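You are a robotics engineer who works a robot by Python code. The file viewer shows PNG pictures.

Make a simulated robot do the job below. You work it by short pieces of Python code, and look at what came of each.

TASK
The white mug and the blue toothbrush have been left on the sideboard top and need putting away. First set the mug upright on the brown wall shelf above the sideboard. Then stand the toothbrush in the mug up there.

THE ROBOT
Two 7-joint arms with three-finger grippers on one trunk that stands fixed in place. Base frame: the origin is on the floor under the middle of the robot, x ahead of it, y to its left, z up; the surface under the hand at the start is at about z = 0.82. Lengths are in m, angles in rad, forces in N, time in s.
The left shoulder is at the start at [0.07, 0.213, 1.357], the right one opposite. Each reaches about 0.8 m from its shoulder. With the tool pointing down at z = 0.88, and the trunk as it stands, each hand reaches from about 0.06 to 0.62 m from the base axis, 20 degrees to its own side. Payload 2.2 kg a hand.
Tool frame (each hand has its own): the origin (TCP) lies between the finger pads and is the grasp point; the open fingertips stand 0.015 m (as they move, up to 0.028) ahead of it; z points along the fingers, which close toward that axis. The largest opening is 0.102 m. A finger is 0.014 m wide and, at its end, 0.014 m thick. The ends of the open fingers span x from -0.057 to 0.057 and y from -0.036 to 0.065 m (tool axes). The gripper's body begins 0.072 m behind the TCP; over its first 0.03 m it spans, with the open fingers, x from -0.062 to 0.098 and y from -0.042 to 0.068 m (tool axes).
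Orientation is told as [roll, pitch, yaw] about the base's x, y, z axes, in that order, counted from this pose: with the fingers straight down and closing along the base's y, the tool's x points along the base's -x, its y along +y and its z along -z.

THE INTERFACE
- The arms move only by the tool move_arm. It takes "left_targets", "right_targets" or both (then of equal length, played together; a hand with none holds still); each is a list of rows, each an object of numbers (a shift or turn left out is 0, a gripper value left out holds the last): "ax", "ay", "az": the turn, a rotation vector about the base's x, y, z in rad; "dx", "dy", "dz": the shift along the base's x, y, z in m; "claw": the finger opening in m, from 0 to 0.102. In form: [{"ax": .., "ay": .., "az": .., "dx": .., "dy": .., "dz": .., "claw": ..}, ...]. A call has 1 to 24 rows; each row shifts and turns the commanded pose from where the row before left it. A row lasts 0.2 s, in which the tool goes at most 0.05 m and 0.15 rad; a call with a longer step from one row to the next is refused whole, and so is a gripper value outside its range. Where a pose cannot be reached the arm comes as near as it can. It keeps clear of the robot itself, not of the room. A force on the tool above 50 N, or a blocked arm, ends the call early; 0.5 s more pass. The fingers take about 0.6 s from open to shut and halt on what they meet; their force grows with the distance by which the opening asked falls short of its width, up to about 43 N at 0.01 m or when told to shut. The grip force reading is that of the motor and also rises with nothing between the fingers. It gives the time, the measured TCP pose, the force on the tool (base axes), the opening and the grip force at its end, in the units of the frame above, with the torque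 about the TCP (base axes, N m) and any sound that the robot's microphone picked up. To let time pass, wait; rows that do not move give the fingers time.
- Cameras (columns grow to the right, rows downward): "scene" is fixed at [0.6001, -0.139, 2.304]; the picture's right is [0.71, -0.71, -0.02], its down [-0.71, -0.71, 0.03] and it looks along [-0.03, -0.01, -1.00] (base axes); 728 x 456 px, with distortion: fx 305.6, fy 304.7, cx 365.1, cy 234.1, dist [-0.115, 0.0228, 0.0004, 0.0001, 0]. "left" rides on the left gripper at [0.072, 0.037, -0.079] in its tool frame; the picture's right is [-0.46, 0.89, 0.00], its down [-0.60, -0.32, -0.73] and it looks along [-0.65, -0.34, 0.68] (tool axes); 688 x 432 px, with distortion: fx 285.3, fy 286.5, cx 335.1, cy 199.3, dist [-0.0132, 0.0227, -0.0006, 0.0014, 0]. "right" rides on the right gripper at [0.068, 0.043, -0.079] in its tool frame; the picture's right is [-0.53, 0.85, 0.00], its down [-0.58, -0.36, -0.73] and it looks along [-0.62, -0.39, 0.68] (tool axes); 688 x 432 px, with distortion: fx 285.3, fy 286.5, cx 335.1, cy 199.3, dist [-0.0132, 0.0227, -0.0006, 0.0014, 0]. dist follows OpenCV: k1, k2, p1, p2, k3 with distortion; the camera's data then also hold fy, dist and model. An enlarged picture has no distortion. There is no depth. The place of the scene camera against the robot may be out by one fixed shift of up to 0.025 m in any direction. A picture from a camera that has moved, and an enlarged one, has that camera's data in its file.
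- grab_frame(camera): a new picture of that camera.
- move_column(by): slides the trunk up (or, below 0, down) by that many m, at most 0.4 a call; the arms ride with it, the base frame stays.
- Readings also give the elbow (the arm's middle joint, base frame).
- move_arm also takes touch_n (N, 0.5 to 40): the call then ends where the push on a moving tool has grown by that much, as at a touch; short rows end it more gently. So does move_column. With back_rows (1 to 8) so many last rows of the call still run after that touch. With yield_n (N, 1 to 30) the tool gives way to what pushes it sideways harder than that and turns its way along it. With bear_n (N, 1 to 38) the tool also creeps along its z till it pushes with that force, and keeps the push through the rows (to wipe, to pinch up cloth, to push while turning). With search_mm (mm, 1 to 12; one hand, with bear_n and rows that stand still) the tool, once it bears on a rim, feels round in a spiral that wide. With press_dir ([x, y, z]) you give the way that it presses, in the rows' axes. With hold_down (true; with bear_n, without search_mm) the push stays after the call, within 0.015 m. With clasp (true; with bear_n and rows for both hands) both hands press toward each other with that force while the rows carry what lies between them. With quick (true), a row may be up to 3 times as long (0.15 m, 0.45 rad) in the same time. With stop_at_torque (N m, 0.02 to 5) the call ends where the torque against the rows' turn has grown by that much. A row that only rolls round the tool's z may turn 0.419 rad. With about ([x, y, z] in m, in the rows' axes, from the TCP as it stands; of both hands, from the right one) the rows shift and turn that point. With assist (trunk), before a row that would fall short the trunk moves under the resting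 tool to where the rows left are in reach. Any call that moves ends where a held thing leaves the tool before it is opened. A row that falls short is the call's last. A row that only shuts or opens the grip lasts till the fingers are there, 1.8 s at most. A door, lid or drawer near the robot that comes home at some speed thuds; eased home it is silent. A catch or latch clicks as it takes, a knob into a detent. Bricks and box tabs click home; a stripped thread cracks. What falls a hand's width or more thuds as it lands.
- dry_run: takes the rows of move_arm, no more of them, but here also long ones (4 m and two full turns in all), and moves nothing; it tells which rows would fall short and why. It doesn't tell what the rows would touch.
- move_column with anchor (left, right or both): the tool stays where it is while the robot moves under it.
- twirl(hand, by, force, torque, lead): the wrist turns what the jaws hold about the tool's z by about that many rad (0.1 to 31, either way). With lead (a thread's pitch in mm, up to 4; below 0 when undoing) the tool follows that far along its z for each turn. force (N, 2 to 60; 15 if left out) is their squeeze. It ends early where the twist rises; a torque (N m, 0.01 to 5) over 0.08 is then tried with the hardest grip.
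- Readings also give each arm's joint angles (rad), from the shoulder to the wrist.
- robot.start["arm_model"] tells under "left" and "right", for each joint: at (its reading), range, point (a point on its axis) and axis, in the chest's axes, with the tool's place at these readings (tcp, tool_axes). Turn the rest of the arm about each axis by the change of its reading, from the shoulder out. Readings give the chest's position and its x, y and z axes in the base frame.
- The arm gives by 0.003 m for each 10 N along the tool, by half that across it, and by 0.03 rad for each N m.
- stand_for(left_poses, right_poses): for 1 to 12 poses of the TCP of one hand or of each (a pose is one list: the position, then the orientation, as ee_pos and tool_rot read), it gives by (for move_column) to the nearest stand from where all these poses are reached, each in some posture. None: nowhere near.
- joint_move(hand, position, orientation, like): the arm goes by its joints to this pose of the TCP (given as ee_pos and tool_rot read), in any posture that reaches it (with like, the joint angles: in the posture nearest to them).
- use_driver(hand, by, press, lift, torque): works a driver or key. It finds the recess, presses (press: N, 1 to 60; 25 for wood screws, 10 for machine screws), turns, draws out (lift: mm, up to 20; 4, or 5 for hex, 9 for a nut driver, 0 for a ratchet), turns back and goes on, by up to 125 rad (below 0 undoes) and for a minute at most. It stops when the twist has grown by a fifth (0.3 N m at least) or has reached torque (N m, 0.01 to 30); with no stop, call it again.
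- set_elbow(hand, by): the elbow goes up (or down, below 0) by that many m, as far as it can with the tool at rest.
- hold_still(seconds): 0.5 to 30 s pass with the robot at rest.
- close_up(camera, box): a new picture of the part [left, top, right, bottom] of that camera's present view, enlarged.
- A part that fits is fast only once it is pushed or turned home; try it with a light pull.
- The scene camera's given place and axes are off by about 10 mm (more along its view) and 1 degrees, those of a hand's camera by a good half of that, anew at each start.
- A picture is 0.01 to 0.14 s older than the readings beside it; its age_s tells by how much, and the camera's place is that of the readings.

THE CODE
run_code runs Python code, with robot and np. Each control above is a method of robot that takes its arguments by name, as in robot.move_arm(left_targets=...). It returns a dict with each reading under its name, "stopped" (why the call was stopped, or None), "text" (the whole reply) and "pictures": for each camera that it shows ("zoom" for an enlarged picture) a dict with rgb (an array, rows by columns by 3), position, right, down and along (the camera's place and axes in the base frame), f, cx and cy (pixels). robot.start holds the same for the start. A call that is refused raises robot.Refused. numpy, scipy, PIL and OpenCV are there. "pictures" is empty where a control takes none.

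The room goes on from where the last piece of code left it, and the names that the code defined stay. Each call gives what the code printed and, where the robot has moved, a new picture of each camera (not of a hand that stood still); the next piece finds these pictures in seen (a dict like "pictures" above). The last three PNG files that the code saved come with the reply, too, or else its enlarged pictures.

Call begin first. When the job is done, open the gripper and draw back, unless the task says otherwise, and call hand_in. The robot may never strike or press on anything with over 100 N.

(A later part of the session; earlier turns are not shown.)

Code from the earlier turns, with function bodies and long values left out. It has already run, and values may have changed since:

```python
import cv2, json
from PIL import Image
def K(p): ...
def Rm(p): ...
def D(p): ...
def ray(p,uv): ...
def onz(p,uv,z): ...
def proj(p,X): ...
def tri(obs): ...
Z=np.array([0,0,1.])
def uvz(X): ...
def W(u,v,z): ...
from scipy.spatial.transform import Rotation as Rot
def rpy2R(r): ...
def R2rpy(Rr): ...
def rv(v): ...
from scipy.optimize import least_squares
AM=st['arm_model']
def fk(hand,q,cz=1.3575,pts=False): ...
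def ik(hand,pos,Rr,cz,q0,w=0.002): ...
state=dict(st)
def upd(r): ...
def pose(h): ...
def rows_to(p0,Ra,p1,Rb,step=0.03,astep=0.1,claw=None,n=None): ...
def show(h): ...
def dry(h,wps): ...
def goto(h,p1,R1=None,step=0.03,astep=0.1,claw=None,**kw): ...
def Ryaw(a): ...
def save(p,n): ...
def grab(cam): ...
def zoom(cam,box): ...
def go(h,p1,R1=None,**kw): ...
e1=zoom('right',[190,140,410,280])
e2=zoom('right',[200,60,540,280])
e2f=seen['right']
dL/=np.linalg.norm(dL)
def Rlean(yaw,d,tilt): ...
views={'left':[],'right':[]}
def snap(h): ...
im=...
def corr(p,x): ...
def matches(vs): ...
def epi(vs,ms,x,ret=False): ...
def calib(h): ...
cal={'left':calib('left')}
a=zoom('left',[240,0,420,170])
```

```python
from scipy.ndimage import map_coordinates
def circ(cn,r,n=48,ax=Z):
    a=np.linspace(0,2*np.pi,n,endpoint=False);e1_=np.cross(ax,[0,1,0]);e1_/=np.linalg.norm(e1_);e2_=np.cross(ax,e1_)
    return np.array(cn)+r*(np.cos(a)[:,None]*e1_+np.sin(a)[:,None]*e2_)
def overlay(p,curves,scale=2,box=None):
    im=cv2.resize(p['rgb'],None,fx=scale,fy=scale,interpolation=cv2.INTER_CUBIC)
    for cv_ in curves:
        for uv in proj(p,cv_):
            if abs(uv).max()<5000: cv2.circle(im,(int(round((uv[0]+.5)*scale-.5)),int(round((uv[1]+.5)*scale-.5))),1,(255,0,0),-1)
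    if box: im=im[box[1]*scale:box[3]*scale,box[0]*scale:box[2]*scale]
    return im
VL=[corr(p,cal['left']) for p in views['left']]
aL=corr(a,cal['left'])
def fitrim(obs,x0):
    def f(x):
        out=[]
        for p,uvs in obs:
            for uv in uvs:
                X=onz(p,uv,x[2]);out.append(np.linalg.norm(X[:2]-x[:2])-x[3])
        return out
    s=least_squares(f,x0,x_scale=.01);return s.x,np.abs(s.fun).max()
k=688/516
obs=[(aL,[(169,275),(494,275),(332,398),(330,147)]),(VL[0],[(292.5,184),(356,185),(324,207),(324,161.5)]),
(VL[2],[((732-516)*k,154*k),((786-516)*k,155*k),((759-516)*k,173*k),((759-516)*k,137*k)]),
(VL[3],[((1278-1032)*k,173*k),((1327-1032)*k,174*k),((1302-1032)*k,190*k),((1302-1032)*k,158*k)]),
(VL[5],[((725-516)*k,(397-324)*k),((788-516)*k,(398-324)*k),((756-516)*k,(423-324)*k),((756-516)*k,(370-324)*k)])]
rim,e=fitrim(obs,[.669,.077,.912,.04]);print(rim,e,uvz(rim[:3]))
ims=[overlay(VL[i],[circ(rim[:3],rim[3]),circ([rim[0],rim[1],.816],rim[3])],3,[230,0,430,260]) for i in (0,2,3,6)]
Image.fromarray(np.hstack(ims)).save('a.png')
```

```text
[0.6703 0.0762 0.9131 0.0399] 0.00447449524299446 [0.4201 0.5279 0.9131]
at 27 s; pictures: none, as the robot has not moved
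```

View /workdir/runs/start0/a.png

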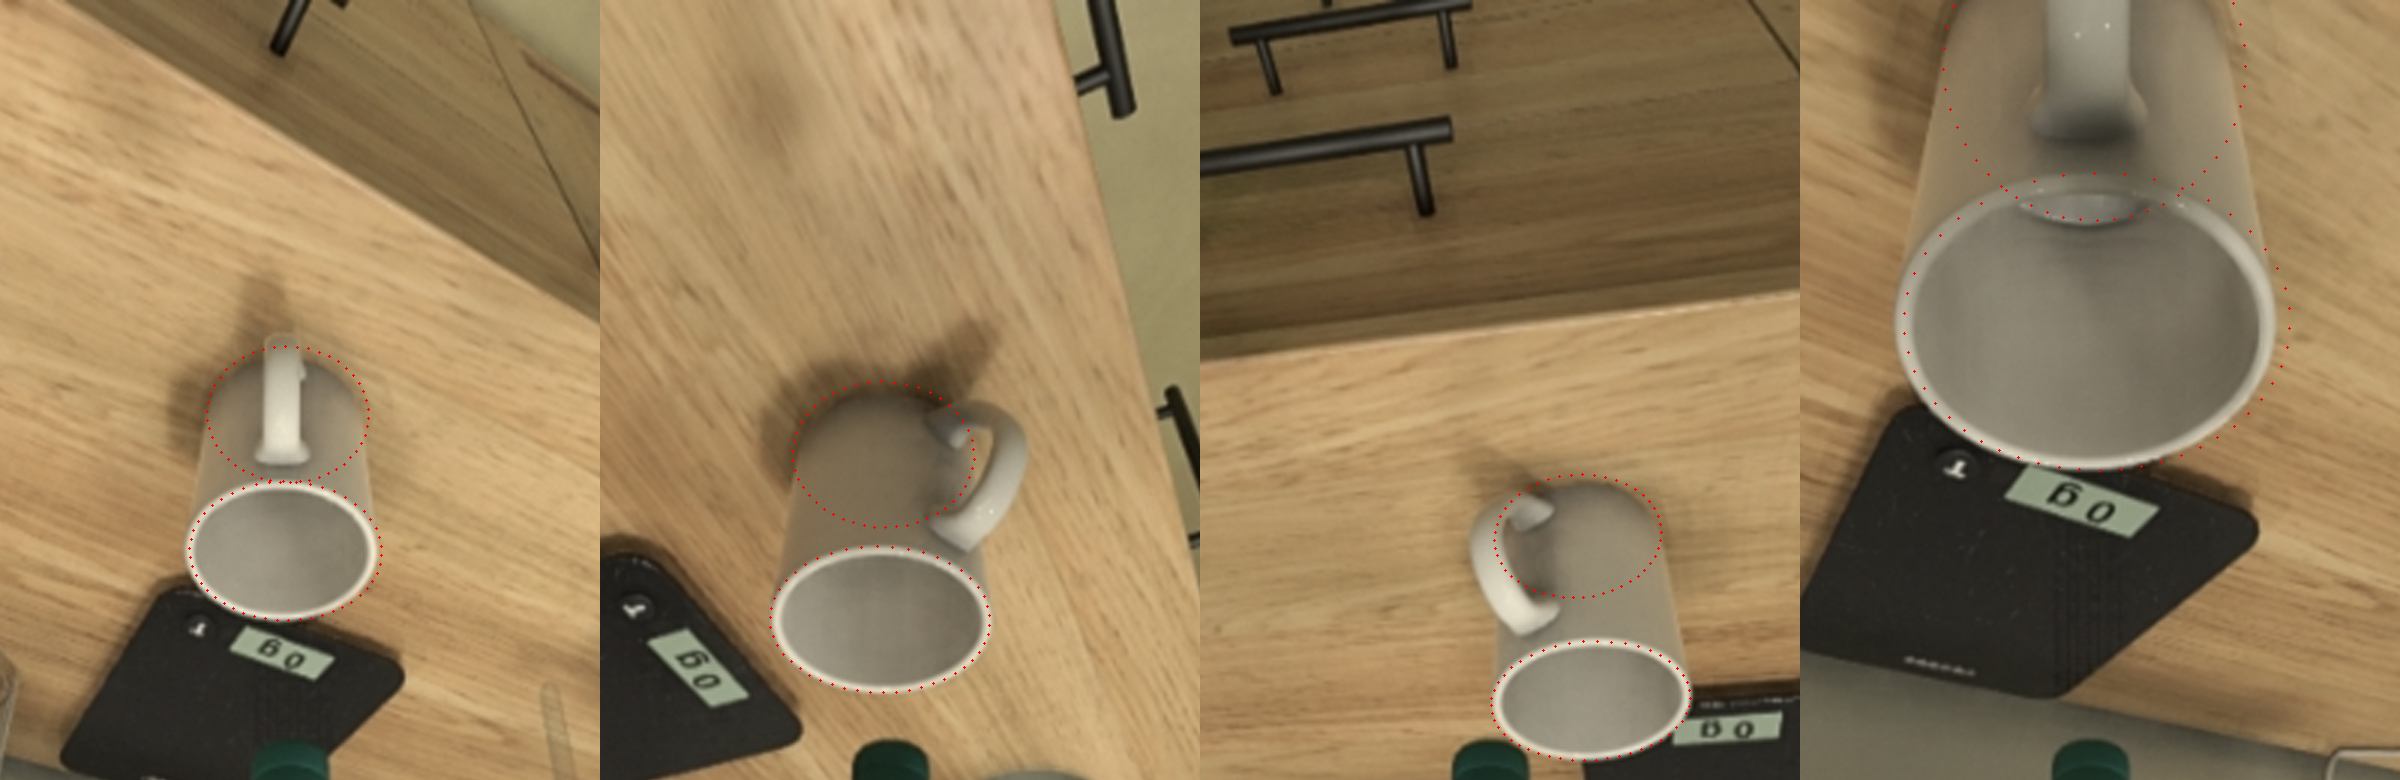

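```python
mug=np.array([0.670,0.075,0.913])
RG=Rlean(np.radians(12),dL,12)
tg=mug+dL*0.002+[0,0,-0.03]
print(dry('left',[(tg+[0,0,.07],RG),(tg,RG)]))
go('left',tg+[0,0,.07],RG,claw=0.102)
p=snap('left');save({'rgb':overlay(corr(p,cal['left']),[circ(mug,.04)])},'a.png')
```

```text
every row is in reach
left uvz [0.4228 0.5287 0.9539] rpy [-0.09  -0.193  0.213] F [-0.1, -0.2, 0.0] T [0.01, -0.01, -0.03] gap 0.0997 gf 0.1 q [1.707, 0.002, -2.063, 0.538, -1.129, 1.243, -2.454] elb [0.1272 0.3936 1.1835] cz 1.1561 stop None
at 28 s; pictures: scene, left, a.png
```

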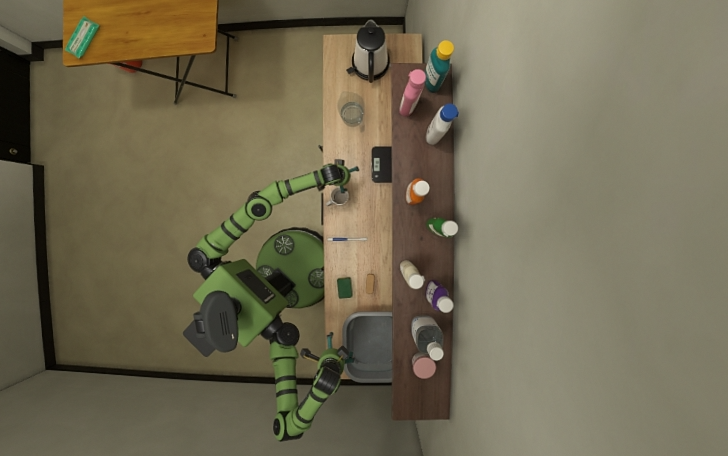

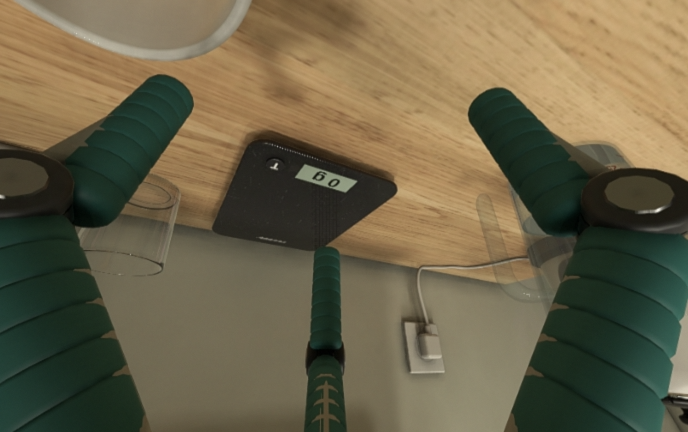

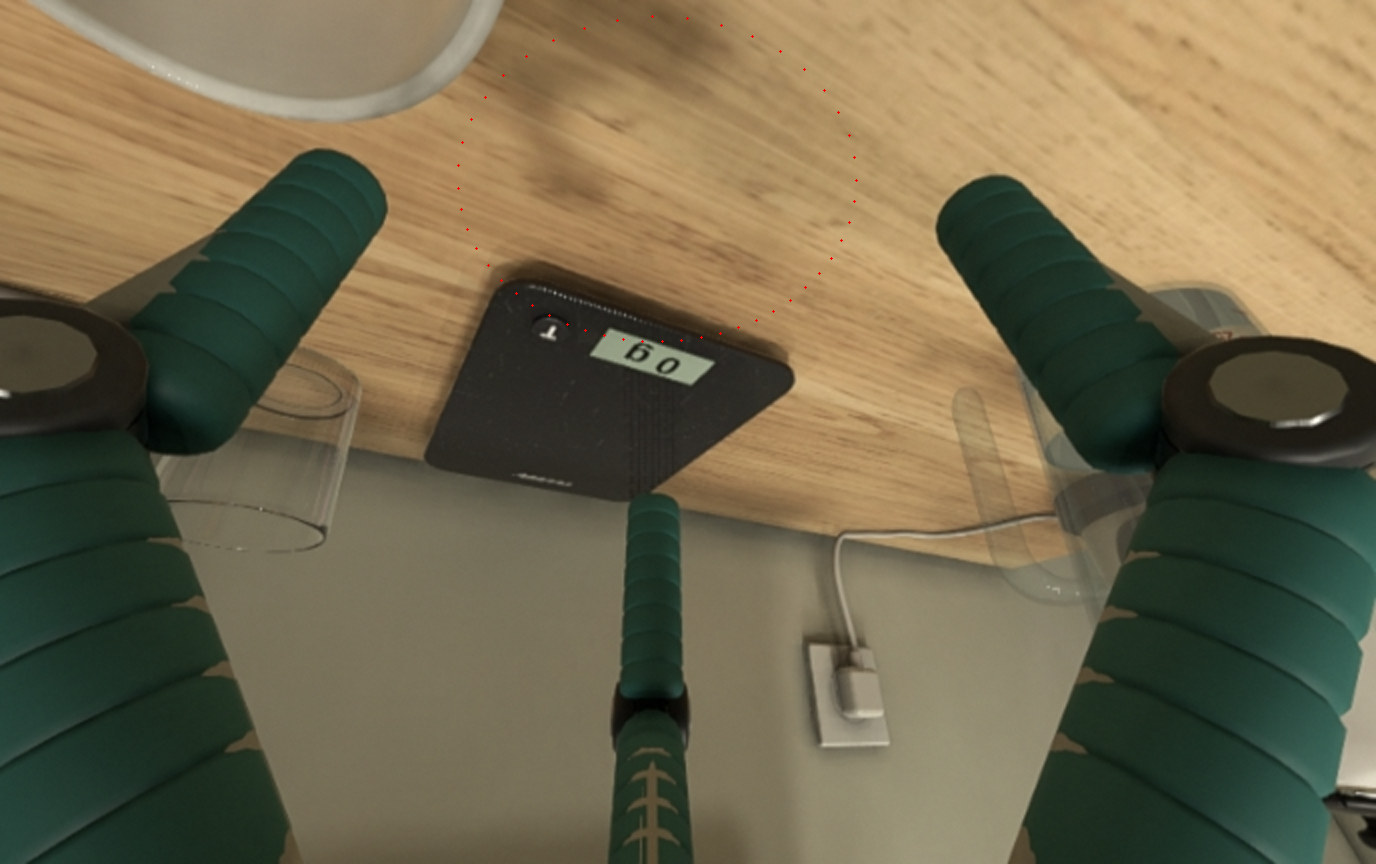

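```python
print(state['text'])
a=zoom('scene',[305,150,395,250]);save(a,'a.png')
b=zoom('scene',[320,180,360,215]);save(b,'b.png')
rr=upd(robot.hold_still(seconds=1.5));print(rr['text'])
b2=zoom('scene',[320,180,360,215]);save(b2,'c.png')
```

```text
time: 28.4
left_ee_pos: [0.6727, 0.0746, 0.9537]
left_tool_rot: [-0.09, -0.192, 0.213]
left_wrist_force: [0.3, 0.2, -0.4]
left_mean force: [0.19, -0.06, -0.11]
left_torque: [0.0, -0.01, -0.01]
left_finger_gap: 0.0997
left_gripper_force: 0.0
left_joint angles: [1.707, 0.0, -2.063, 0.536, -1.129, 1.244, -2.456]
left_elbow: [0.3683, 0.1884, 1.1835]
right_ee_pos: [0.1975, -0.3694, 1.2201]
right_tool_rot: [-0.002, 0.0, -0.552]
right_wrist_force: [0.6, 0.5, 0.1]
right_mean force: [0.37, -0.05, 0.31]
right_torque: [-0.01, 0.0, -0.01]
right_finger_gap: 0.0997
right_gripper_force: 0.1
right_joint angles: [0.754, 2.4, -0.129, 2.084, -0.644, 1.848, -2.328]
right_elbow: [-0.0582, -0.4217, 1.3356]
trunk travel left (down, up): [-0.695, 0.245]
chest position: [-0.0, 0.0, 1.1561]
chest axes: [[1.0, 0.0, 0.0001], [0.0, 1.0, -0.0001], [-0.0001, 0.0001, 1.0]]
time: 29.9
left_ee_pos: [0.6728, 0.0746, 0.9538]
left_tool_rot: [-0.09, -0.192, 0.213]
left_wrist_force: [0.0, -0.8, -0.4]
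left_mean force: [0.13, -0.07, 0.04]
left_torque: [-0.01, 0.01, 0.02]
left_finger_gap: 0.0997
left_gripper_force: 0.0
left_joint angles: [1.707, 0.0, -2.063, 0.536, -1.129, 1.244, -2.454]
left_elbow: [0.3683, 0.1884, 1.1835]
right_ee_pos: [0.1976, -0.3695, 1.22]
right_tool_rot: [-0.002, 0.0, -0.552]
right_wrist_force: [0.1, -0.1, -0.1]
right_mean force: [-0.03, 0.04, -0.11]
right_torque: [0.02, -0.01, 0.01]
right_finger_gap: 0.0997
right_gripper_force: 0.0
right_joint angles: [0.754, 2.4, -0.129, 2.084, -0.644, 1.848, -2.328]
right_elbow: [-0.0582, -0.4217, 1.3356]
trunk travel left (down, up): [-0.695, 0.245]
chest position: [0.0001, -0.0001, 1.1561]
chest axes: [[1.0, 0.0, 0.0], [0.0, 1.0, 0.0], [0.0, 0.0, 1.0]]
at 30 s; pictures: scene, a.png, b.png, c.png
```

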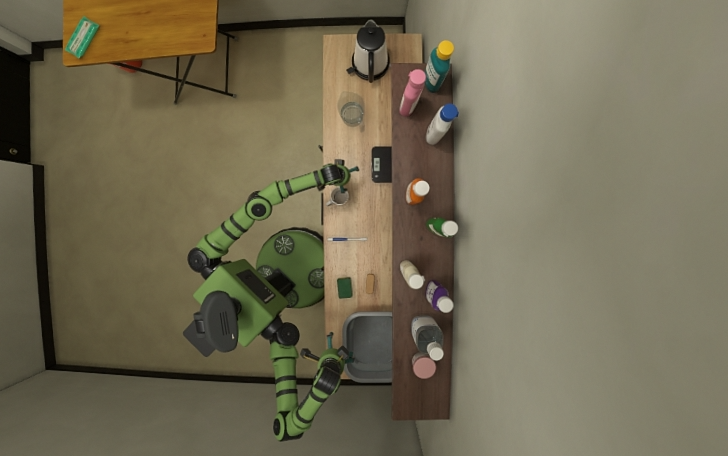

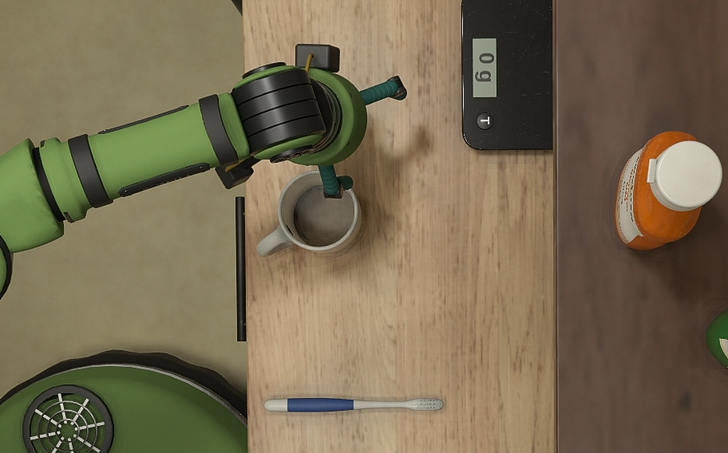

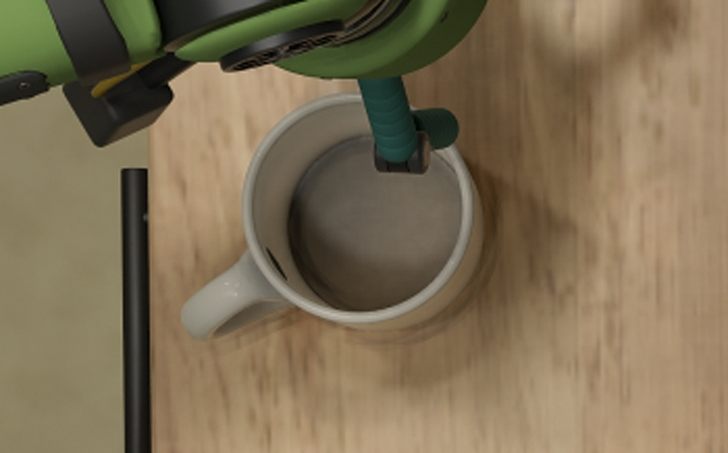

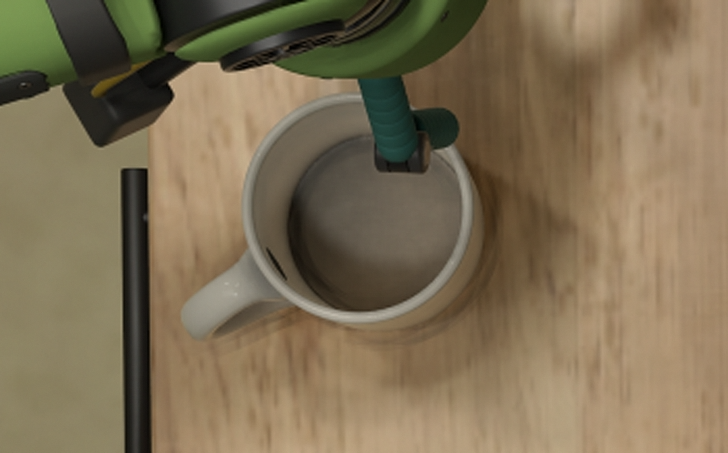

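```python
go('left',pose('left')[0]+[-0.005,0,0.07],step=0.015)
go('left',np.array([.48,.09,1.06]),Ryaw(np.radians(12)),step=0.025)
p1=corr(snap('left'),cal['left']);z1=corr(zoom('left',[250,60,410,220]),cal['left']);save(z1,'a.png')
go('left',np.array([.45,.19,1.08]),Ryaw(np.radians(-25)),step=0.025)
p2=corr(snap('left'),cal['left']);z2_=corr(zoom('left',[250,80,410,240]),cal['left']);save(z2_,'b.png')
a=zoom('scene',[320,180,360,215]);save(a,'c.png')
```

```text
left uvz [0.4203 0.5267 1.0242] rpy [-0.09  -0.192  0.213] F [0.7, 0.4, -0.1] T [-0.03, 0.0, -0.02] gap 0.0997 gf 0.1 q [1.815, -0.002, -2.021, 0.51, -1.11, 1.372, -2.477] elb [0.1286 0.3898 1.2189] cz 1.156 stop None
left uvz [0.2746 0.4011 1.0589] rpy [ 0.005 -0.001  0.212] F [0.3, -0.3, 0.2] T [0.0, -0.01, 0.03] gap 0.0997 gf 0.1 q [2.192, 0.408, -2.054, 1.621, -1.009, 1.374, -1.918] elb [0.0017 0.4394 1.3142] cz 1.1564 stop None
left uvz [0.1853 0.4517 1.0807] rpy [-0.004  0.    -0.435] F [-0.5, -0.5, 1.4] T [0.02, 0.02, -0.03] gap 0.0997 gf 0.0 q [2.248, 0.744, -2.011, 1.803, -1.089, 1.513, -2.644] elb [-0.0959  0.4682  1.2946] cz 1.1558 stop None
at 37 s; pictures: scene, left, a.png, b.png, c.png
```

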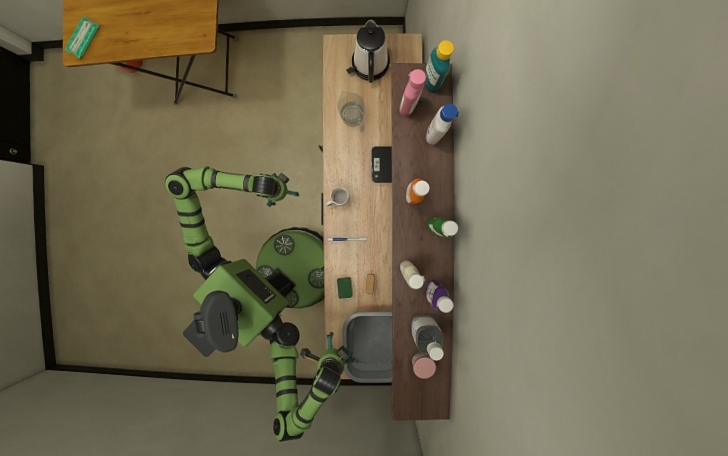

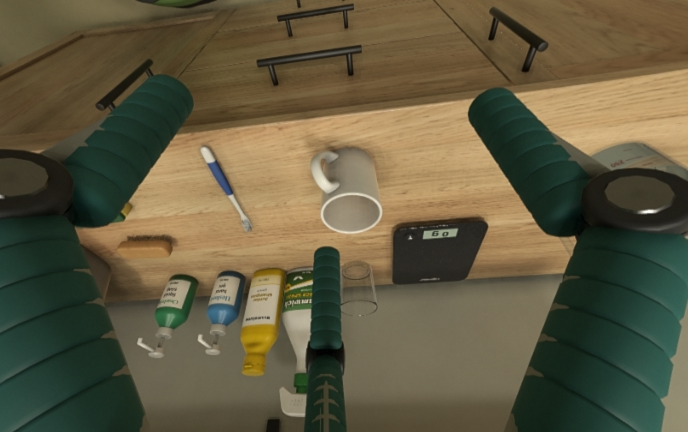

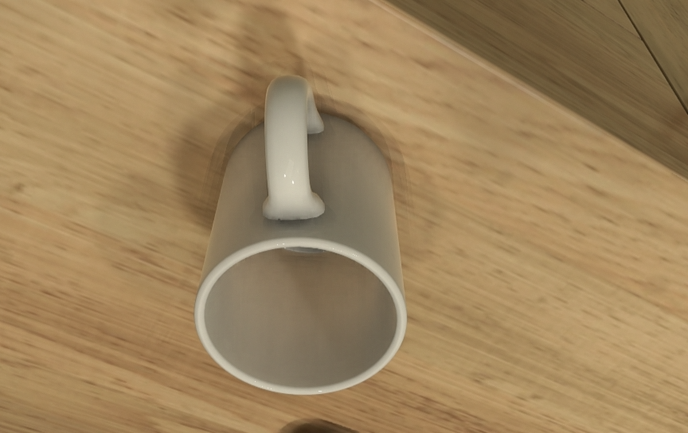

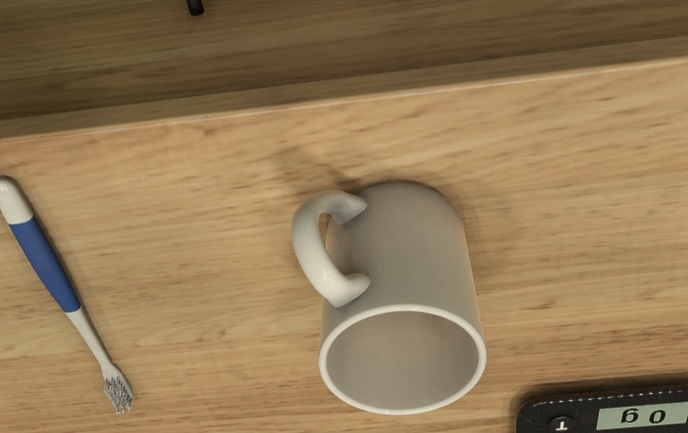

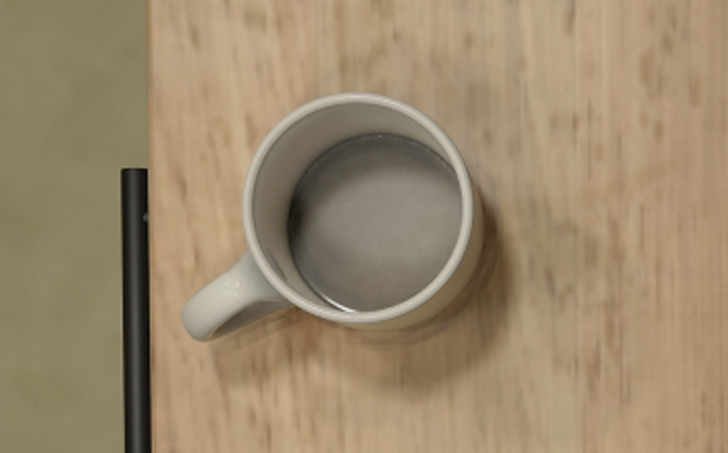

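```python
obs=[(z1,[(195,315),(407,316),(301,394),(301,238)]),(z2_,[(319,362),(487,357),(403,415),(403,305)])]
rim,e=fitrim(obs,[.59,.04,.912,.04]);print(rim,e,uvz(rim[:3]))
cc=onz(a,(358,208),.913);hh=onz(a,(192,328),.885);print('scene centre',cc,'handle dir',np.degrees(np.arctan2(*(hh-onz(a,(366,213),.885))[1::-1])))
mug=rim[:3].copy()
dR=mug-np.array([.07,-.213,0]);dR[2]=0;print(np.linalg.norm(dR));dR/=np.linalg.norm(dR);print(np.degrees(np.arctan2(dR[1],dR[0])))
# toothbrush
for n,o in {'head':[(z2_,(124,404)),(VL[1],(29*k,75*k))],'tail':[(z2_,(4,180)),(VL[4],(88*k,(351-324)*k))]}.items():
    X,e=tri(o);print(n,uvz(X),e)
place=W(0.675,-0.255,1.284+0.066);print(place)
qR=np.array(state['right_joint angles'])
for yaw in (-105,-75,-45,-15,15,45,75):
    Rg=Rlean(np.radians(yaw),dR,5)
    q,e=ik('right',mug+[0,0,-.03],Rg,1.12,qR);print(yaw,'grasp',q.round(2),round(e,4))
for yaw in (-150,-120,-90,-60,-30,0):
    q,e=ik('right',place,Ryaw(np.radians(yaw)),1.40,qR);print(yaw,'place',q.round(2),round(e,4))
```

```text
[0.593  0.0394 0.913  0.0397] 0.0005420177015834637 [0.3914 0.4471 0.913 ]
scene centre [0.5934 0.0498 0.913 ] handle dir 168.23021306363844
0.580673992656361
25.762737562418586
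head [0.4892 0.2624 0.8428] [0.001, 0.001]
tail [0.3307 0.2458 0.8146] [0.0015, 0.0015]
[ 0.297  -0.6576  1.35  ]
-105 grasp [-1.15  2.57  1.05  1.81 -1.37  0.88 -0.18] 0.1703
-75 grasp [-1.15  2.57  1.05  1.81 -1.37  0.88 -0.71] 0.1703
-45 grasp [-1.15  2.57  1.05  1.81 -1.37  0.88 -1.23] 0.1703
-15 grasp [-1.15  2.57  1.05  1.81 -1.37  0.88 -1.75] 0.1703
15 grasp [-1.15  2.57  1.05  1.81 -1.37  0.88 -2.28] 0.1703
45 grasp [-1.15  2.57  1.05  1.81 -1.37  0.88 -2.8 ] 0.1703
75 grasp [-1.15  2.57  1.05  1.94 -1.6   0.86 -3.  ] 0.1777
-150 place [ 0.02  2.19 -0.51  1.1  -0.8   1.49 -1.2 ] 0.0
-120 place [ 0.07  2.13 -0.44  1.1  -0.92  1.55 -1.68] 0.0
-90 place [ 0.11  2.08 -0.38  1.1  -1.01  1.6  -2.17] 0.0
-60 place [ 0.15  2.04 -0.34  1.1  -1.08  1.64 -2.67] 0.0001
-30 place [ 0.52  1.74 -0.17  1.22 -1.57  1.95 -3.  ] 0.0177
0 place [ 1.15  1.73 -0.71  1.63 -1.57  2.   -3.  ] 0.1122
at 37 s; pictures: none, as the robot has not moved
```

```python
go('left',np.array([.39,.29,1.07]),Ryaw(np.radians(-25)))
def iks(hand,pos,Rr,cz,n=30):
    rg=np.array(AM[hand]['range']);rng=np.random.default_rng(0);out=[]
    for _ in range(n):
        q,e=ik(hand,pos,Rr,cz,rng.uniform(rg[:,0],rg[:,1]),w=0.0005)
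        if e<1e-3: out.append((np.min(np.minimum(q-rg[:,0],rg[:,1]-q)),q))
    out.sort(key=lambda t:-t[0]);return out
seed=np.array([2.0,0.1,2.1,0.8,1.1,1.3,0])
for yaw in (18,-102,138):
    Rg=Rlean(np.radians(yaw),dR,5)
    q,e=ik('right',mug+[0,0,-.03],Rg,1.12,seed);print(yaw,'grasp',q.round(2),round(e,4),fk('right',q,1.12,True)[2][3])
    for dy in (-35,-60,-90):
        q2,e=ik('right',place,Ryaw(np.radians(yaw+dy)),1.40,q);print('   place',dy,q2.round(2),round(e,4),uvz(fk('right',q2,1.4,True)[2][3]))
```

```text
left uvz [0.0702 0.4796 1.0722] rpy [-0.006  0.001 -0.437] F [0.2, -0.4, 0.1] T [-0.02, 0.0, 0.0] gap 0.0997 gf 0.2 q [2.367, 1.143, -2.066, 2.04, -1.185, 1.649, -2.745] elb [-0.207   0.4683  1.2508] cz 1.1564 stop None
18 grasp [ 1.6  -0.4   2.57  0.19  0.71  1.39  3.  ] 0.0576 [ 0.3544 -0.1099  1.1051]
   place -35 [2.49 0.53 1.89 1.1  0.48 1.38 2.08] 0.0 [ 0.4348 -0.1142  1.5914]
   place -60 [2.43 0.51 1.82 1.1  0.58 1.41 2.46] 0.0 [ 0.4405 -0.1038  1.5846]
   place -90 [2.37 0.5  1.75 1.1  0.68 1.45 2.93] 0.0 [ 0.4467 -0.0936  1.5761]
-102 grasp [ 1.54 -0.4   2.57  0.03  0.62  1.46 -0.99] 0.0306 [ 0.3528 -0.1099  1.087 ]
   place -35 [ 2.53  0.54  1.93  1.1   0.41  1.36 -2.08] 0.0001 [ 0.4311 -0.1216  1.5952]
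   place -60 [ 2.47  0.52  1.86  1.1   0.52  1.39 -1.7 ] 0.0 [ 0.4371 -0.1098  1.5888]
   place -90 [ 2.4   0.5   1.79  1.1   0.63  1.43 -1.23] 0.0 [ 0.4438 -0.0983  1.5802]
138 grasp [ 1.54 -0.4   2.57  0.03  0.62  1.46  1.11] 0.0305 [ 0.3528 -0.1099  1.087 ]
   place -35 [2.53 0.54 1.93 1.1  0.41 1.36 0.02] 0.0001 [ 0.4311 -0.1216  1.5952]
   place -60 [2.47 0.52 1.86 1.1  0.52 1.39 0.4 ] 0.0 [ 0.4371 -0.1099  1.5888]
   place -90 [2.4  0.5  1.79 1.1  0.63 1.43 0.86] 0.0 [ 0.4438 -0.0983  1.5802]
at 38 s; pictures: scene, left
```

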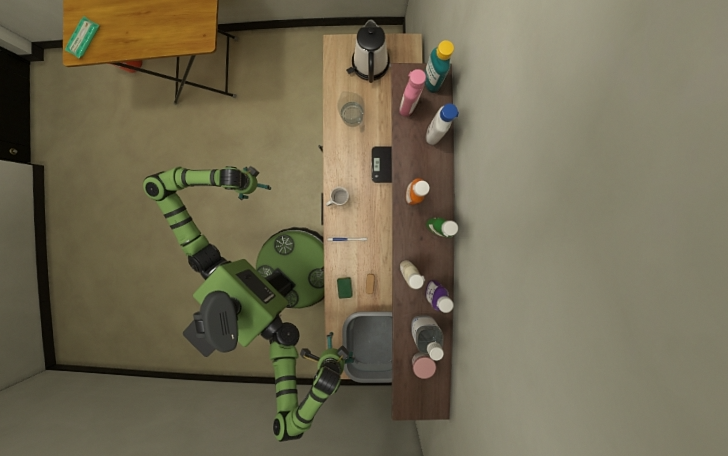

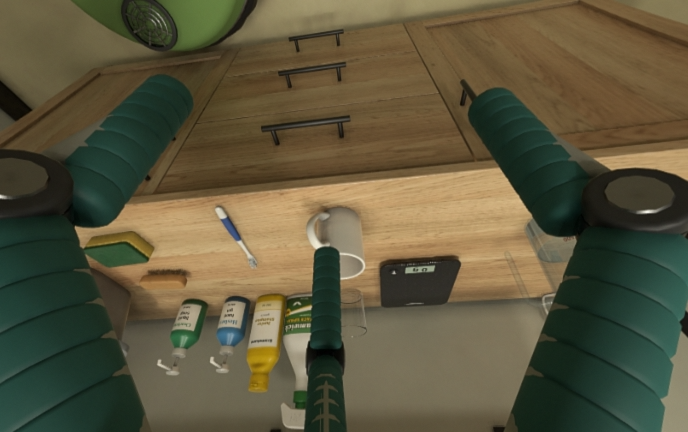

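```python
for yaw in (18,-102,138):
  for tilt in (5,8,12):
    Rg=Rlean(np.radians(yaw),dR,tilt)
    o=iks('right',mug+[0,0,-.03],Rg,1.12,n=25)
    print(yaw,tilt,robot.stand_for(right_poses=[list(mug+[0,0,-.03])+list(R2rpy(Rg))])['text'],[(round(m,2),q.round(2)) for m,q in o[:3]])
```

```text
18 5 by: None [(np.float64(0.3), array([ 1.52, -0.1 , -1.58,  0.72, -1.63,  1.46, -2.63])), (np.float64(0.29), array([ 1.43, -0.11, -1.33,  0.72, -1.88,  1.55, -2.64])), (np.float64(0.28), array([ 1.65, -0.12, -1.91,  0.72, -1.29,  1.32, -2.64]))]
18 8 by: -0.1 [(np.float64(0.36), array([ 1.55, -0.04, -1.64,  0.85, -1.6 ,  1.38, -2.55])), (np.float64(0.35), array([ 1.43, -0.05, -1.36,  0.85, -1.88,  1.51, -2.58])), (np.float64(0.34), array([ 1.65, -0.06, -1.88,  0.85, -1.36,  1.27, -2.56]))]
18 12 by: 0.0 [(np.float64(0.42), array([ 1.58,  0.02, -1.71,  1.  , -1.59,  1.28, -2.47])), (np.float64(0.42), array([ 1.42,  0.02, -1.38,  1.  , -1.9 ,  1.46, -2.5 ])), (np.float64(0.41), array([ 1.65,  0.01, -1.85,  1.  , -1.46,  1.2 , -2.47]))]
-102 5 by: None [(np.float64(0.3), array([ 1.58, -0.11, -1.73,  0.73,  1.66, -1.39,  2.61])), (np.float64(0.28), array([ 1.64, -0.12, -1.87,  0.72, -1.33,  1.33, -0.54])), (np.float64(0.27), array([ 1.38, -0.13, -1.18,  0.72, -2.04,  1.61, -0.57]))]
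-102 8 by: -0.1 [(np.float64(0.34), array([ 1.66, -0.06, -1.89,  0.85, -1.35,  1.26, -0.47])), (np.float64(0.33), array([ 1.35, -0.07, -1.18,  0.85, -2.07,  1.59, -0.52])), (np.float64(0.32), array([ 1.62, -0.05, -1.81,  0.86,  1.71, -1.3 ,  2.68]))]
-102 12 by: 0.0 [(np.float64(0.4), array([ 1.68, -0.  , -1.91,  0.99, -1.4 ,  1.17, -0.38])), (np.float64(0.4), array([ 1.69, -0.01, -1.93,  0.99, -1.37,  1.16, -0.38])), (np.float64(0.38), array([ 1.3 , -0.02, -1.15,  0.99, -2.13,  1.57, -0.46]))]
138 5 by: None [(np.float64(0.14), array([ 1.21, -0.26, -0.63,  0.73,  0.51, -1.77, -1.78])), (np.float64(0.1), array([ 1.18, -0.3 , -0.5 ,  0.73,  0.36, -1.8 , -1.83])), (np.float64(0.0), array([ 1.85, -0.28, -2.57,  0.72, -0.54,  1.11,  1.37]))]
138 8 by: -0.1 [(np.float64(0.19), array([ 1.16, -0.22, -0.66,  0.86,  0.52, -1.77, -1.74])), (np.float64(0.13), array([ 1.12, -0.27, -0.51,  0.86,  0.35, -1.8 , -1.81])), (np.float64(0.0), array([ 1.9 , -0.25, -2.57,  0.85, -0.56,  0.99,  1.42]))]
138 12 by: 0.0 [(np.float64(0.24), array([ 1.11, -0.17, -0.69,  1.  ,  0.53, -1.76, -1.7 ])), (np.float64(0.16), array([ 1.06, -0.24, -0.53,  1.  ,  0.34, -1.8 , -1.78])), (np.float64(0.0), array([ 1.04, -0.26, -0.47,  1.  , -2.86,  1.81,  1.33]))]
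at 38 s; pictures: scene
```

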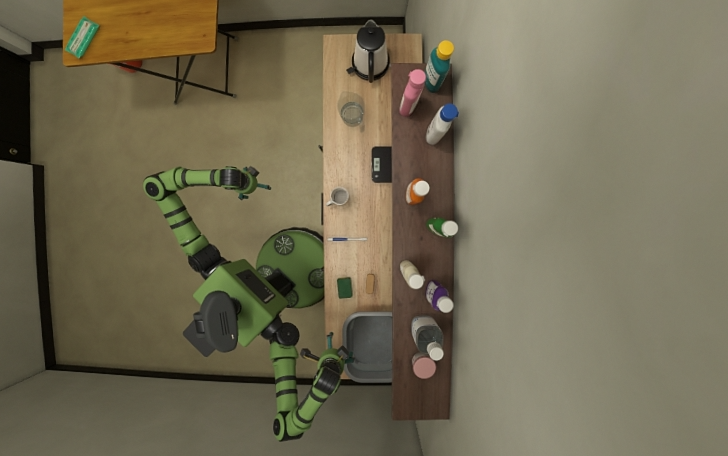

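```python
qR=np.array(state['right_joint angles']);cz=state['chest position'][2]
tgt=np.array([.38,-.17,1.15]);Rt=Ryaw(np.radians(-10))
qT,e=ik('right',tgt,Rt,cz,np.array([2.3,.6,-2.0,1.7,-1.0,1.5,-2.4]));print(qT,e,uvz(tgt))
for s_ in np.linspace(0,1,11):
    p,T,P=fk('right',qR+(qT-qR)*s_,cz,True);print(round(s_,1),'tcp',uvz(p),'wrist',uvz(P[5]),'elb',uvz(P[3]),T[:,2].round(2))
for yaw in (-20,-45,-72,-100):
    q2,e=ik('right',place,Ryaw(np.radians(yaw)),1.40,qT);print('   place',yaw,q2.round(2),round(e,4),uvz(fk('right',q2,1.4,True)[2][3]))
save(zoom('scene',[280,320,380,420]),'a.png');save(zoom('scene',[200,150,290,215]),'b.png')
```

```text
[ 2.5332  0.7386 -2.0442  1.9415 -0.8643  1.5663 -1.9371] 1.3484130319006434e-05 [0.3889 0.1485 1.15  ]
0.0 tcp [ 0.4003 -0.1214  1.2208] wrist [ 0.4002 -0.1215  1.4343] elb [ 0.2548 -0.3394  1.3357] [ 0. -0. -1.]
0.1 tcp [ 0.4166 -0.1196  1.1951] wrist [ 0.4351 -0.1611  1.4037] elb [ 0.2828 -0.3633  1.2843] [ 0.08  0.2  -0.98]
0.2 tcp [ 0.43   -0.1012  1.1712] wrist [ 0.4688 -0.1733  1.3683] elb [ 0.3175 -0.3688  1.237 ] [ 0.11  0.37 -0.92]
0.3 tcp [ 0.4381 -0.0691  1.1533] wrist [ 0.4975 -0.1589  1.3376] elb [ 0.3563 -0.3574  1.1997] [ 0.1   0.49 -0.86]
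0.4 tcp [ 0.439  -0.0281  1.1431] wrist [ 0.517  -0.1227  1.3179] elb [ 0.3956 -0.332   1.1771] [ 0.06  0.57 -0.82]
0.5 tcp [0.4321 0.016  1.1398] wrist [ 0.5232 -0.0724  1.3115] elb [ 0.4312 -0.2968  1.1717] [-0.01  0.59 -0.8 ]
0.6 tcp [0.4187 0.0578 1.1407] wrist [ 0.5144 -0.0165  1.3165] elb [ 0.459  -0.2566  1.1838] [-0.07  0.56 -0.82]
0.7 tcp [0.4026 0.0935 1.1427] wrist [0.4917 0.0377 1.3286] elb [ 0.4752 -0.2161  1.2115] [-0.11  0.48 -0.87]
0.8 tcp [0.3889 0.1209 1.144 ] wrist [0.4591 0.0848 1.3424] elb [ 0.4773 -0.1792  1.2511] [-0.11  0.35 -0.93]
0.9 tcp [0.3831 0.1393 1.1452] wrist [0.4227 0.1221 1.3543] elb [ 0.464  -0.1489  1.2978] [-0.07  0.19 -0.98]
1.0 tcp [0.3889 0.1485 1.15  ] wrist [0.389  0.1486 1.3635] elb [ 0.4352 -0.127   1.346 ] [-0.  0. -1.]
   place -20 [ 0.82  1.74 -0.43  1.38 -1.57  1.95 -3.  ] 0.048 [ 0.4044 -0.3205  1.4458]
   place -45 [ 2.97  1.44 -2.54  1.   -1.68  2.01 -2.89] 0.011 [ 0.4335 -0.2877  1.4514]
   place -72 [ 0.21  1.95 -0.24  1.1  -1.23  1.73 -2.42] 0.0002 [ 0.4034 -0.2976  1.5095]
   place -100 [ 0.2   1.97 -0.26  1.1  -1.21  1.71 -1.93] 0.0002 [ 0.4025 -0.2964  1.5133]
at 38 s; pictures: a.png, b.png
```

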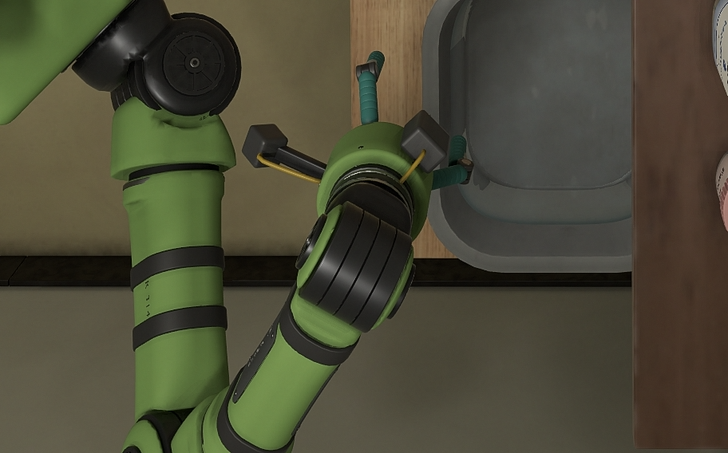

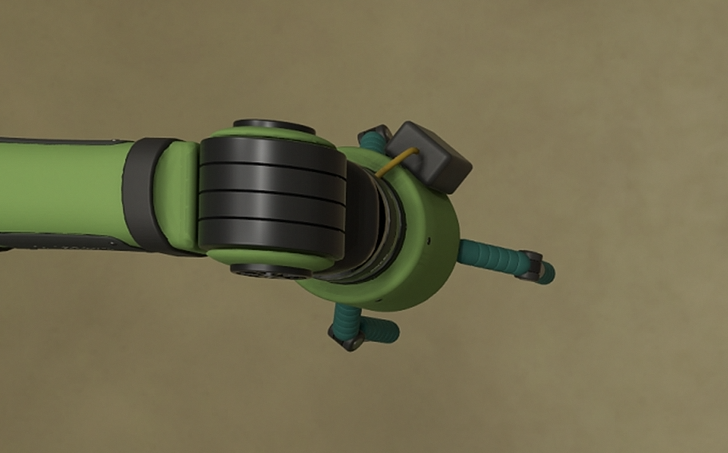

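```python
def ikq(hand,pos,Rr,cz,q0,fix={},w=0.002):
    rg=np.array(AM[hand]['range']);q0=np.clip(np.array(q0,float),rg[:,0]+1e-3,rg[:,1]-1e-3)
    def f(q):
        p,T=fk(hand,q,cz);return np.r_[p-pos,0.3*Rot.from_matrix(T@Rr.T).as_rotvec(),w*(q-q0),[0.05*(q[i]-v) for i,v in fix.items()]]
    s=least_squares(f,q0,bounds=(rg[:,0],rg[:,1]));return s.x,np.linalg.norm(s.fun[:6])
def jsim(h,qa,qb,cz,n=7):
    for s_ in np.linspace(0,1,n):
        p,T,P=fk(h,qa+(qb-qa)*s_,cz,True);print(' ',round(s_,2),'tcp',uvz(p),'wrist',uvz(P[5]),'elb',uvz(P[3]),'tilt',round(np.degrees(np.arccos(-T[2,2]))))
pA=W(0.39,-0.05,1.07);RA=Ryaw(np.radians(-25))
qA,e=ikq('right',pA,RA,cz,[1.6,1.57,-1.1,2.1,-1.2,1.8,-2.2],{0:1.6});print(qA,e)
jsim('right',qR,qA,cz)
pB=W(0.37,0.13,1.06);RB=Ryaw(np.radians(-5))
qB,e=ikq('right',pB,RB,cz,[2.2,.9,-1.8,1.9,-1.2,1.6,-2.0],{0:2.2});print(qB,e)
jsim('right',qA,qB,cz)
```

```text
[ 1.6002  1.5992 -0.9681  2.5133 -1.0351  1.9261 -1.6926] 0.0007448998501514817
  0.0 tcp [ 0.4003 -0.1214  1.2208] wrist [ 0.4002 -0.1215  1.4343] elb [ 0.2548 -0.3394  1.3357] tilt 0
  0.17 tcp [ 0.404  -0.1302  1.1853] wrist [ 0.4152 -0.1397  1.3983] elb [ 0.2766 -0.3598  1.2948] tilt 4
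  0.33 tcp [ 0.4051 -0.1263  1.1514] wrist [ 0.4254 -0.141   1.3635] elb [ 0.3029 -0.3685  1.2558] tilt 7
  0.5 tcp [ 0.4039 -0.1128  1.1221] wrist [ 0.429  -0.1282  1.3335] elb [ 0.3325 -0.366   1.2217] tilt 8
  0.67 tcp [ 0.4006 -0.0933  1.0987] wrist [ 0.4248 -0.1054  1.3105] elb [ 0.364  -0.3532  1.1954] tilt 7
  0.83 tcp [ 0.3958 -0.0714  1.0816] wrist [ 0.412  -0.0777  1.2944] elb [ 0.3953 -0.3321  1.1788] tilt 5
  1.0 tcp [ 0.3905 -0.0499  1.0703] wrist [ 0.3908 -0.0497  1.2838] elb [ 0.4243 -0.3047  1.1732] tilt 0
[ 2.1999  0.8813 -1.8442  2.2204 -1.1252  1.5185 -1.782 ] 9.461542521927835e-06
  0.0 tcp [ 0.3905 -0.0499  1.0703] wrist [ 0.3908 -0.0497  1.2838] elb [ 0.4243 -0.3047  1.1732] tilt 0
  0.17 tcp [ 0.3877 -0.0124  1.0693] wrist [ 0.3983 -0.0217  1.2824] elb [ 0.4471 -0.2759  1.1758] tilt 4
  0.33 tcp [0.3825 0.0226 1.0692] wrist [0.4002 0.0094 1.2816] elb [ 0.4652 -0.2454  1.1854] tilt 6
  0.5 tcp [0.3763 0.0547 1.0688] wrist [0.397  0.0417 1.2809] elb [ 0.4778 -0.2142  1.2012] tilt 7
  0.67 tcp [0.3708 0.0834 1.0671] wrist [0.3897 0.0734 1.2795] elb [ 0.4843 -0.1837  1.2223] tilt 6
  0.83 tcp [0.368  0.1085 1.064 ] wrist [0.38   0.1033 1.2771] elb [ 0.4842 -0.1548  1.2475] tilt 4
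code20:9: RuntimeWarning: invalid value encountered in arccos
  p,T,P=fk(h,qa+(qb-qa)*s_,cz,True);print(' ',round(s_,2),'tcp',uvz(p),'wrist',uvz(P[5]),'elb',uvz(P[3]),'tilt',round(np.degrees(np.arccos(-T[2,2]))))
Traceback (most recent call last):
  File "code20", line 15, in <module>
    jsim('right',qA,qB,cz)
    ~~~~^^^^^^^^^^^^^^^^^^
  File "code20", line 9, in jsim
    p,T,P=fk(h,qa+(qb-qa)*s_,cz,True);print(' ',round(s_,2),'tcp',uvz(p),'wrist',uvz(P[5]),'elb',uvz(P[3]),'tilt',round(np.degrees(np.arccos(-T[2,2]))))
                                                                                                                  ~~~~~^^^^^^^^^^^^^^^^^^^^^^^^^^^^^^^^
ValueError: cannot convert float NaN to integer
at 38 s; pictures: none, as the robot has not moved
```

```python
def jsim(h,qa,qb,cz,n=7):
    for s_ in np.linspace(0,1,n):
        p,T,P=fk(h,qa+(qb-qa)*s_,cz,True);print(' ',round(s_,2),'tcp',uvz(p),'wrist',uvz(P[5]),'elb',uvz(P[3]),'tilt',round(np.degrees(np.arccos(np.clip(-T[2,2],-1,1)))))
def jm(h,pos,Rr,q):
    r=upd(robot.joint_move(hand=h,position=[float(x) for x in pos],orientation=[float(x) for x in R2rpy(Rr)],like=[float(x) for x in q]));show(h);return r
pA=W(0.39,-0.02,1.07)
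qA,e=ikq('right',pA,RA,cz,[1.6,1.57,-1.1,2.1,-1.2,1.8,-2.2],{0:1.6});print(qA,e)
r=jm('right',pA,RA,qA)
if not r['stopped']: r=jm('right',pB,RB,qB)
```

```text
[ 1.6003  1.4554 -0.9913  2.4849 -1.0644  1.9244 -1.5822] 2.574997226428359e-05
right uvz [ 0.3898 -0.0194  1.0704] rpy [ 0.002 -0.001 -0.437] F [-0.7, 0.7, 0.5] T [0.03, 0.02, -0.03] gap 0.1001 gf 0.0 q [1.388, 1.445, -0.782, 2.491, -1.079, 1.941, -1.573] elb [ 0.4542 -0.2691  1.1734] cz 1.1606 stop None
right uvz [0.3692 0.1293 1.0604] rpy [-0.002  0.004 -0.089] F [0.2, 1.1, 0.8] T [0.01, -0.03, -0.01] gap 0.0996 gf 0.0 q [2.124, 0.89, -1.761, 2.22, -1.148, 1.566, -1.758] elb [ 0.4832 -0.1251  1.2634] cz 1.1579 stop None
at 43 s; pictures: scene, right
```

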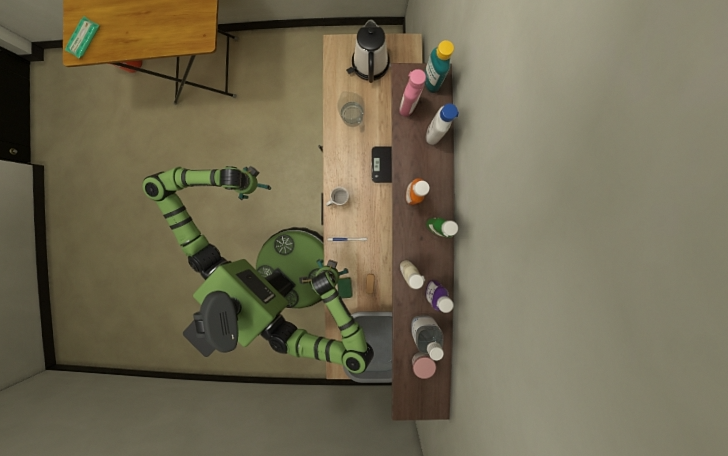

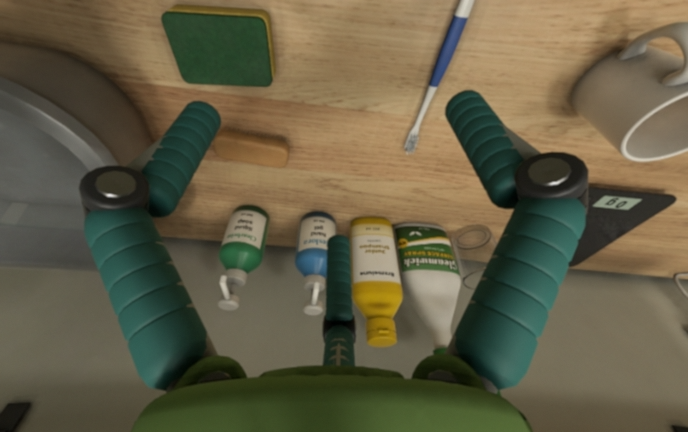

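```python
snap('right')
for (u,v,z_),yaw,tilt in [((.31,.16,1.01),25,0),((.30,.25,1.0),-15,0),((.31,.33,1.04),-45,0),((.31,.34,1.07),5,-12),((.33,.37,1.03),25,3)]:
    if go('right',W(u,v,z_),Rlean(np.radians(yaw),dR,tilt),step=0.025,astep=0.08) is not None: snap('right')
im=np.vstack([np.hstack([views['right'][min(i+j,len(views['right'])-1)]['rgb'] for j in range(3)]) for i in (0,3)])
Image.fromarray(im).save('a.png')
cal['right']=calib('right')
```

```text
right uvz [0.3101 0.1614 1.009 ] rpy [0.    0.003 0.439] F [0.4, 0.1, 0.3] T [0.02, -0.02, -0.01] gap 0.0996 gf 0.1 q [1.979, 0.688, -1.747, 2.293, -1.274, 1.433, -2.023] elb [ 0.4855 -0.0602  1.2523] cz 1.158 stop None
right uvz [0.2997 0.2498 1.0004] rpy [ 0.001 -0.003 -0.266] F [0.5, -0.5, 0.4] T [-0.03, -0.02, 0.0] gap 0.0996 gf 0.1 q [1.967, 0.407, -1.81, 1.974, -1.265, 1.365, -1.384] elb [0.4564 0.0222 1.2598] cz 1.1576 stop None
right uvz [0.3127 0.3289 1.0404] rpy [-0.004  0.    -0.785] F [-0.3, -0.8, 0.5] T [0.02, -0.01, 0.01] gap 0.0996 gf 0.0 q [2.004, 0.195, -1.813, 1.548, -1.136, 1.445, -1.086] elb [0.4167 0.0711 1.2785] cz 1.1579 stop None
right uvz [0.3099 0.3418 1.0707] rpy [-0.075  0.204  0.079] F [0.1, -0.6, 0.0] T [-0.05, -0.01, -0.02] gap 0.0996 gf 0.0 q [1.92, 0.033, -1.684, 1.159, -1.073, 1.787, -2.096] elb [0.3889 0.1133 1.2554] cz 1.1568 stop None
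right uvz [0.3288 0.3712 1.0281] rpy [ 0.002 -0.062  0.442] F [-0.1, 0.3, 0.0] T [0.0, 0.01, 0.02] gap 0.0996 gf 0.0 q [1.862, 0.141, -1.7, 1.382, -1.312, 1.499, -2.363] elb [0.4154 0.0952 1.2391] cz 1.1576 stop None
[(0, 1, 199), (0, 2, 105), (0, 3, 68), (0, 4, 95), (0, 5, 17), (1, 2, 119), (1, 3, 106), (1, 4, 121), (1, 5, 39), (2, 3, 123), (2, 4, 137), (2, 5, 83), (3, 4, 220), (3, 5, 79), (4, 5, 153)]
[-0.0006  0.0064 -0.0137 -0.0036 -0.0019  0.0003] 0.9411688886271314 0.5104628031879347
table z [0.8151 0.8196 0.8237] 717
at 57 s; pictures: scene, right
```

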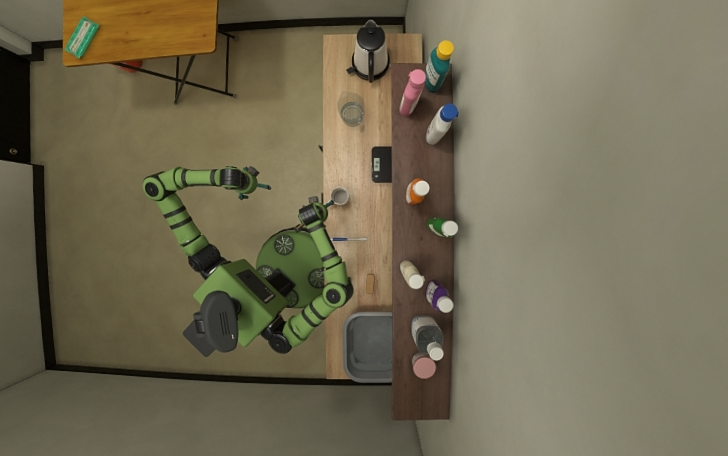

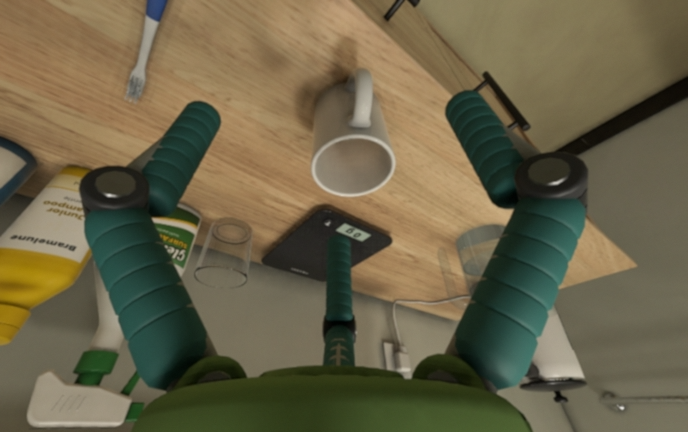

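```python
cr=lambda p:corr(p,cal['right']);cl=lambda p:corr(p,cal['left'])
for n,o in {'end front':[(e2,(34,326)),(e1,(60,114))],'end back':[(e2f,(289,295)),(e1,(175,348))],'jar top':[(e2f,(429,277)),(e1,(547,321))]}.items():
    X,e=tri([(cr(p),uv) for p,uv in o]);print(n,uvz(X),e)
o1=overlay(cr(views['right'][-1]),[circ(mug,.04)],3,[250,40,450,240])
RG=Rlean(np.radians(15),dR,3.5)
tg=mug+[0,0,-0.032]
print(dry('right',[(tg+[0,0,.13],RG),(tg+[0,0,.085],RG),(tg,RG)]))
upd(robot.move_column(by=-0.03))
go('right',tg+[0,0,.12],RG,step=0.015)
go('right',tg+[0,0,.08],RG,step=0.01)
p=snap('right');pl=grab('left')
o2=overlay(cr(p),[circ(mug,.04)],3,[250,0,450,200]);o3=overlay(cl(pl),[circ(mug,.04)],3,[250,130,450,330])
Image.fromarray(np.hstack([o1,o2,o3])).save('a.png')
```

```text
end front [ 0.5975 -0.3461  1.2945] [0.0006, 0.0006]
end back [ 0.7971 -0.3474  1.2898] [0.0002, 0.0002]
jar top [ 0.691  -0.1274  1.3478] [0.0004, 0.0004]
every row is in reach
right uvz [0.3914 0.4472 0.9986] rpy [ 0.006 -0.058  0.26 ] F [0.0, 0.4, 0.4] T [0.0, -0.02, 0.0] gap 0.0996 gf 0.1 q [1.777, -0.192, -1.723, 0.539, -1.325, 1.593, -2.677] elb [0.3412 0.1587 1.1829] cz 1.1273 stop None
right uvz [0.3905 0.4457 0.9646] rpy [ 0.016 -0.062  0.262] F [0.8, -0.7, 0.8] T [-0.01, 0.02, -0.02] gap 0.0996 gf 0.1 q [1.721, -0.136, -1.738, 0.66, -1.349, 1.513, -2.62] elb [0.3567 0.1554 1.1659] cz 1.1273 stop None
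pos err 0.004014474223687465 time: 62.0
left_ee_pos: [0.3882, 0.2904, 1.0421]
left_tool_rot: [-0.004, 0.003, -0.437]
left_wrist_force: [-0.3, -0.3, 0.7]
left_torque: [0.01, -0.01, 0.01]
left_finger_gap: 0.0997
left_gripper_force: 0.1
left_joint angles: [2.386, 1.14, -2.094, 2.04, -1.182, 1.641, -2.751]
left_elbow: [0.1819, 0.47
at 63 s; pictures: scene, right, left, a.png
```

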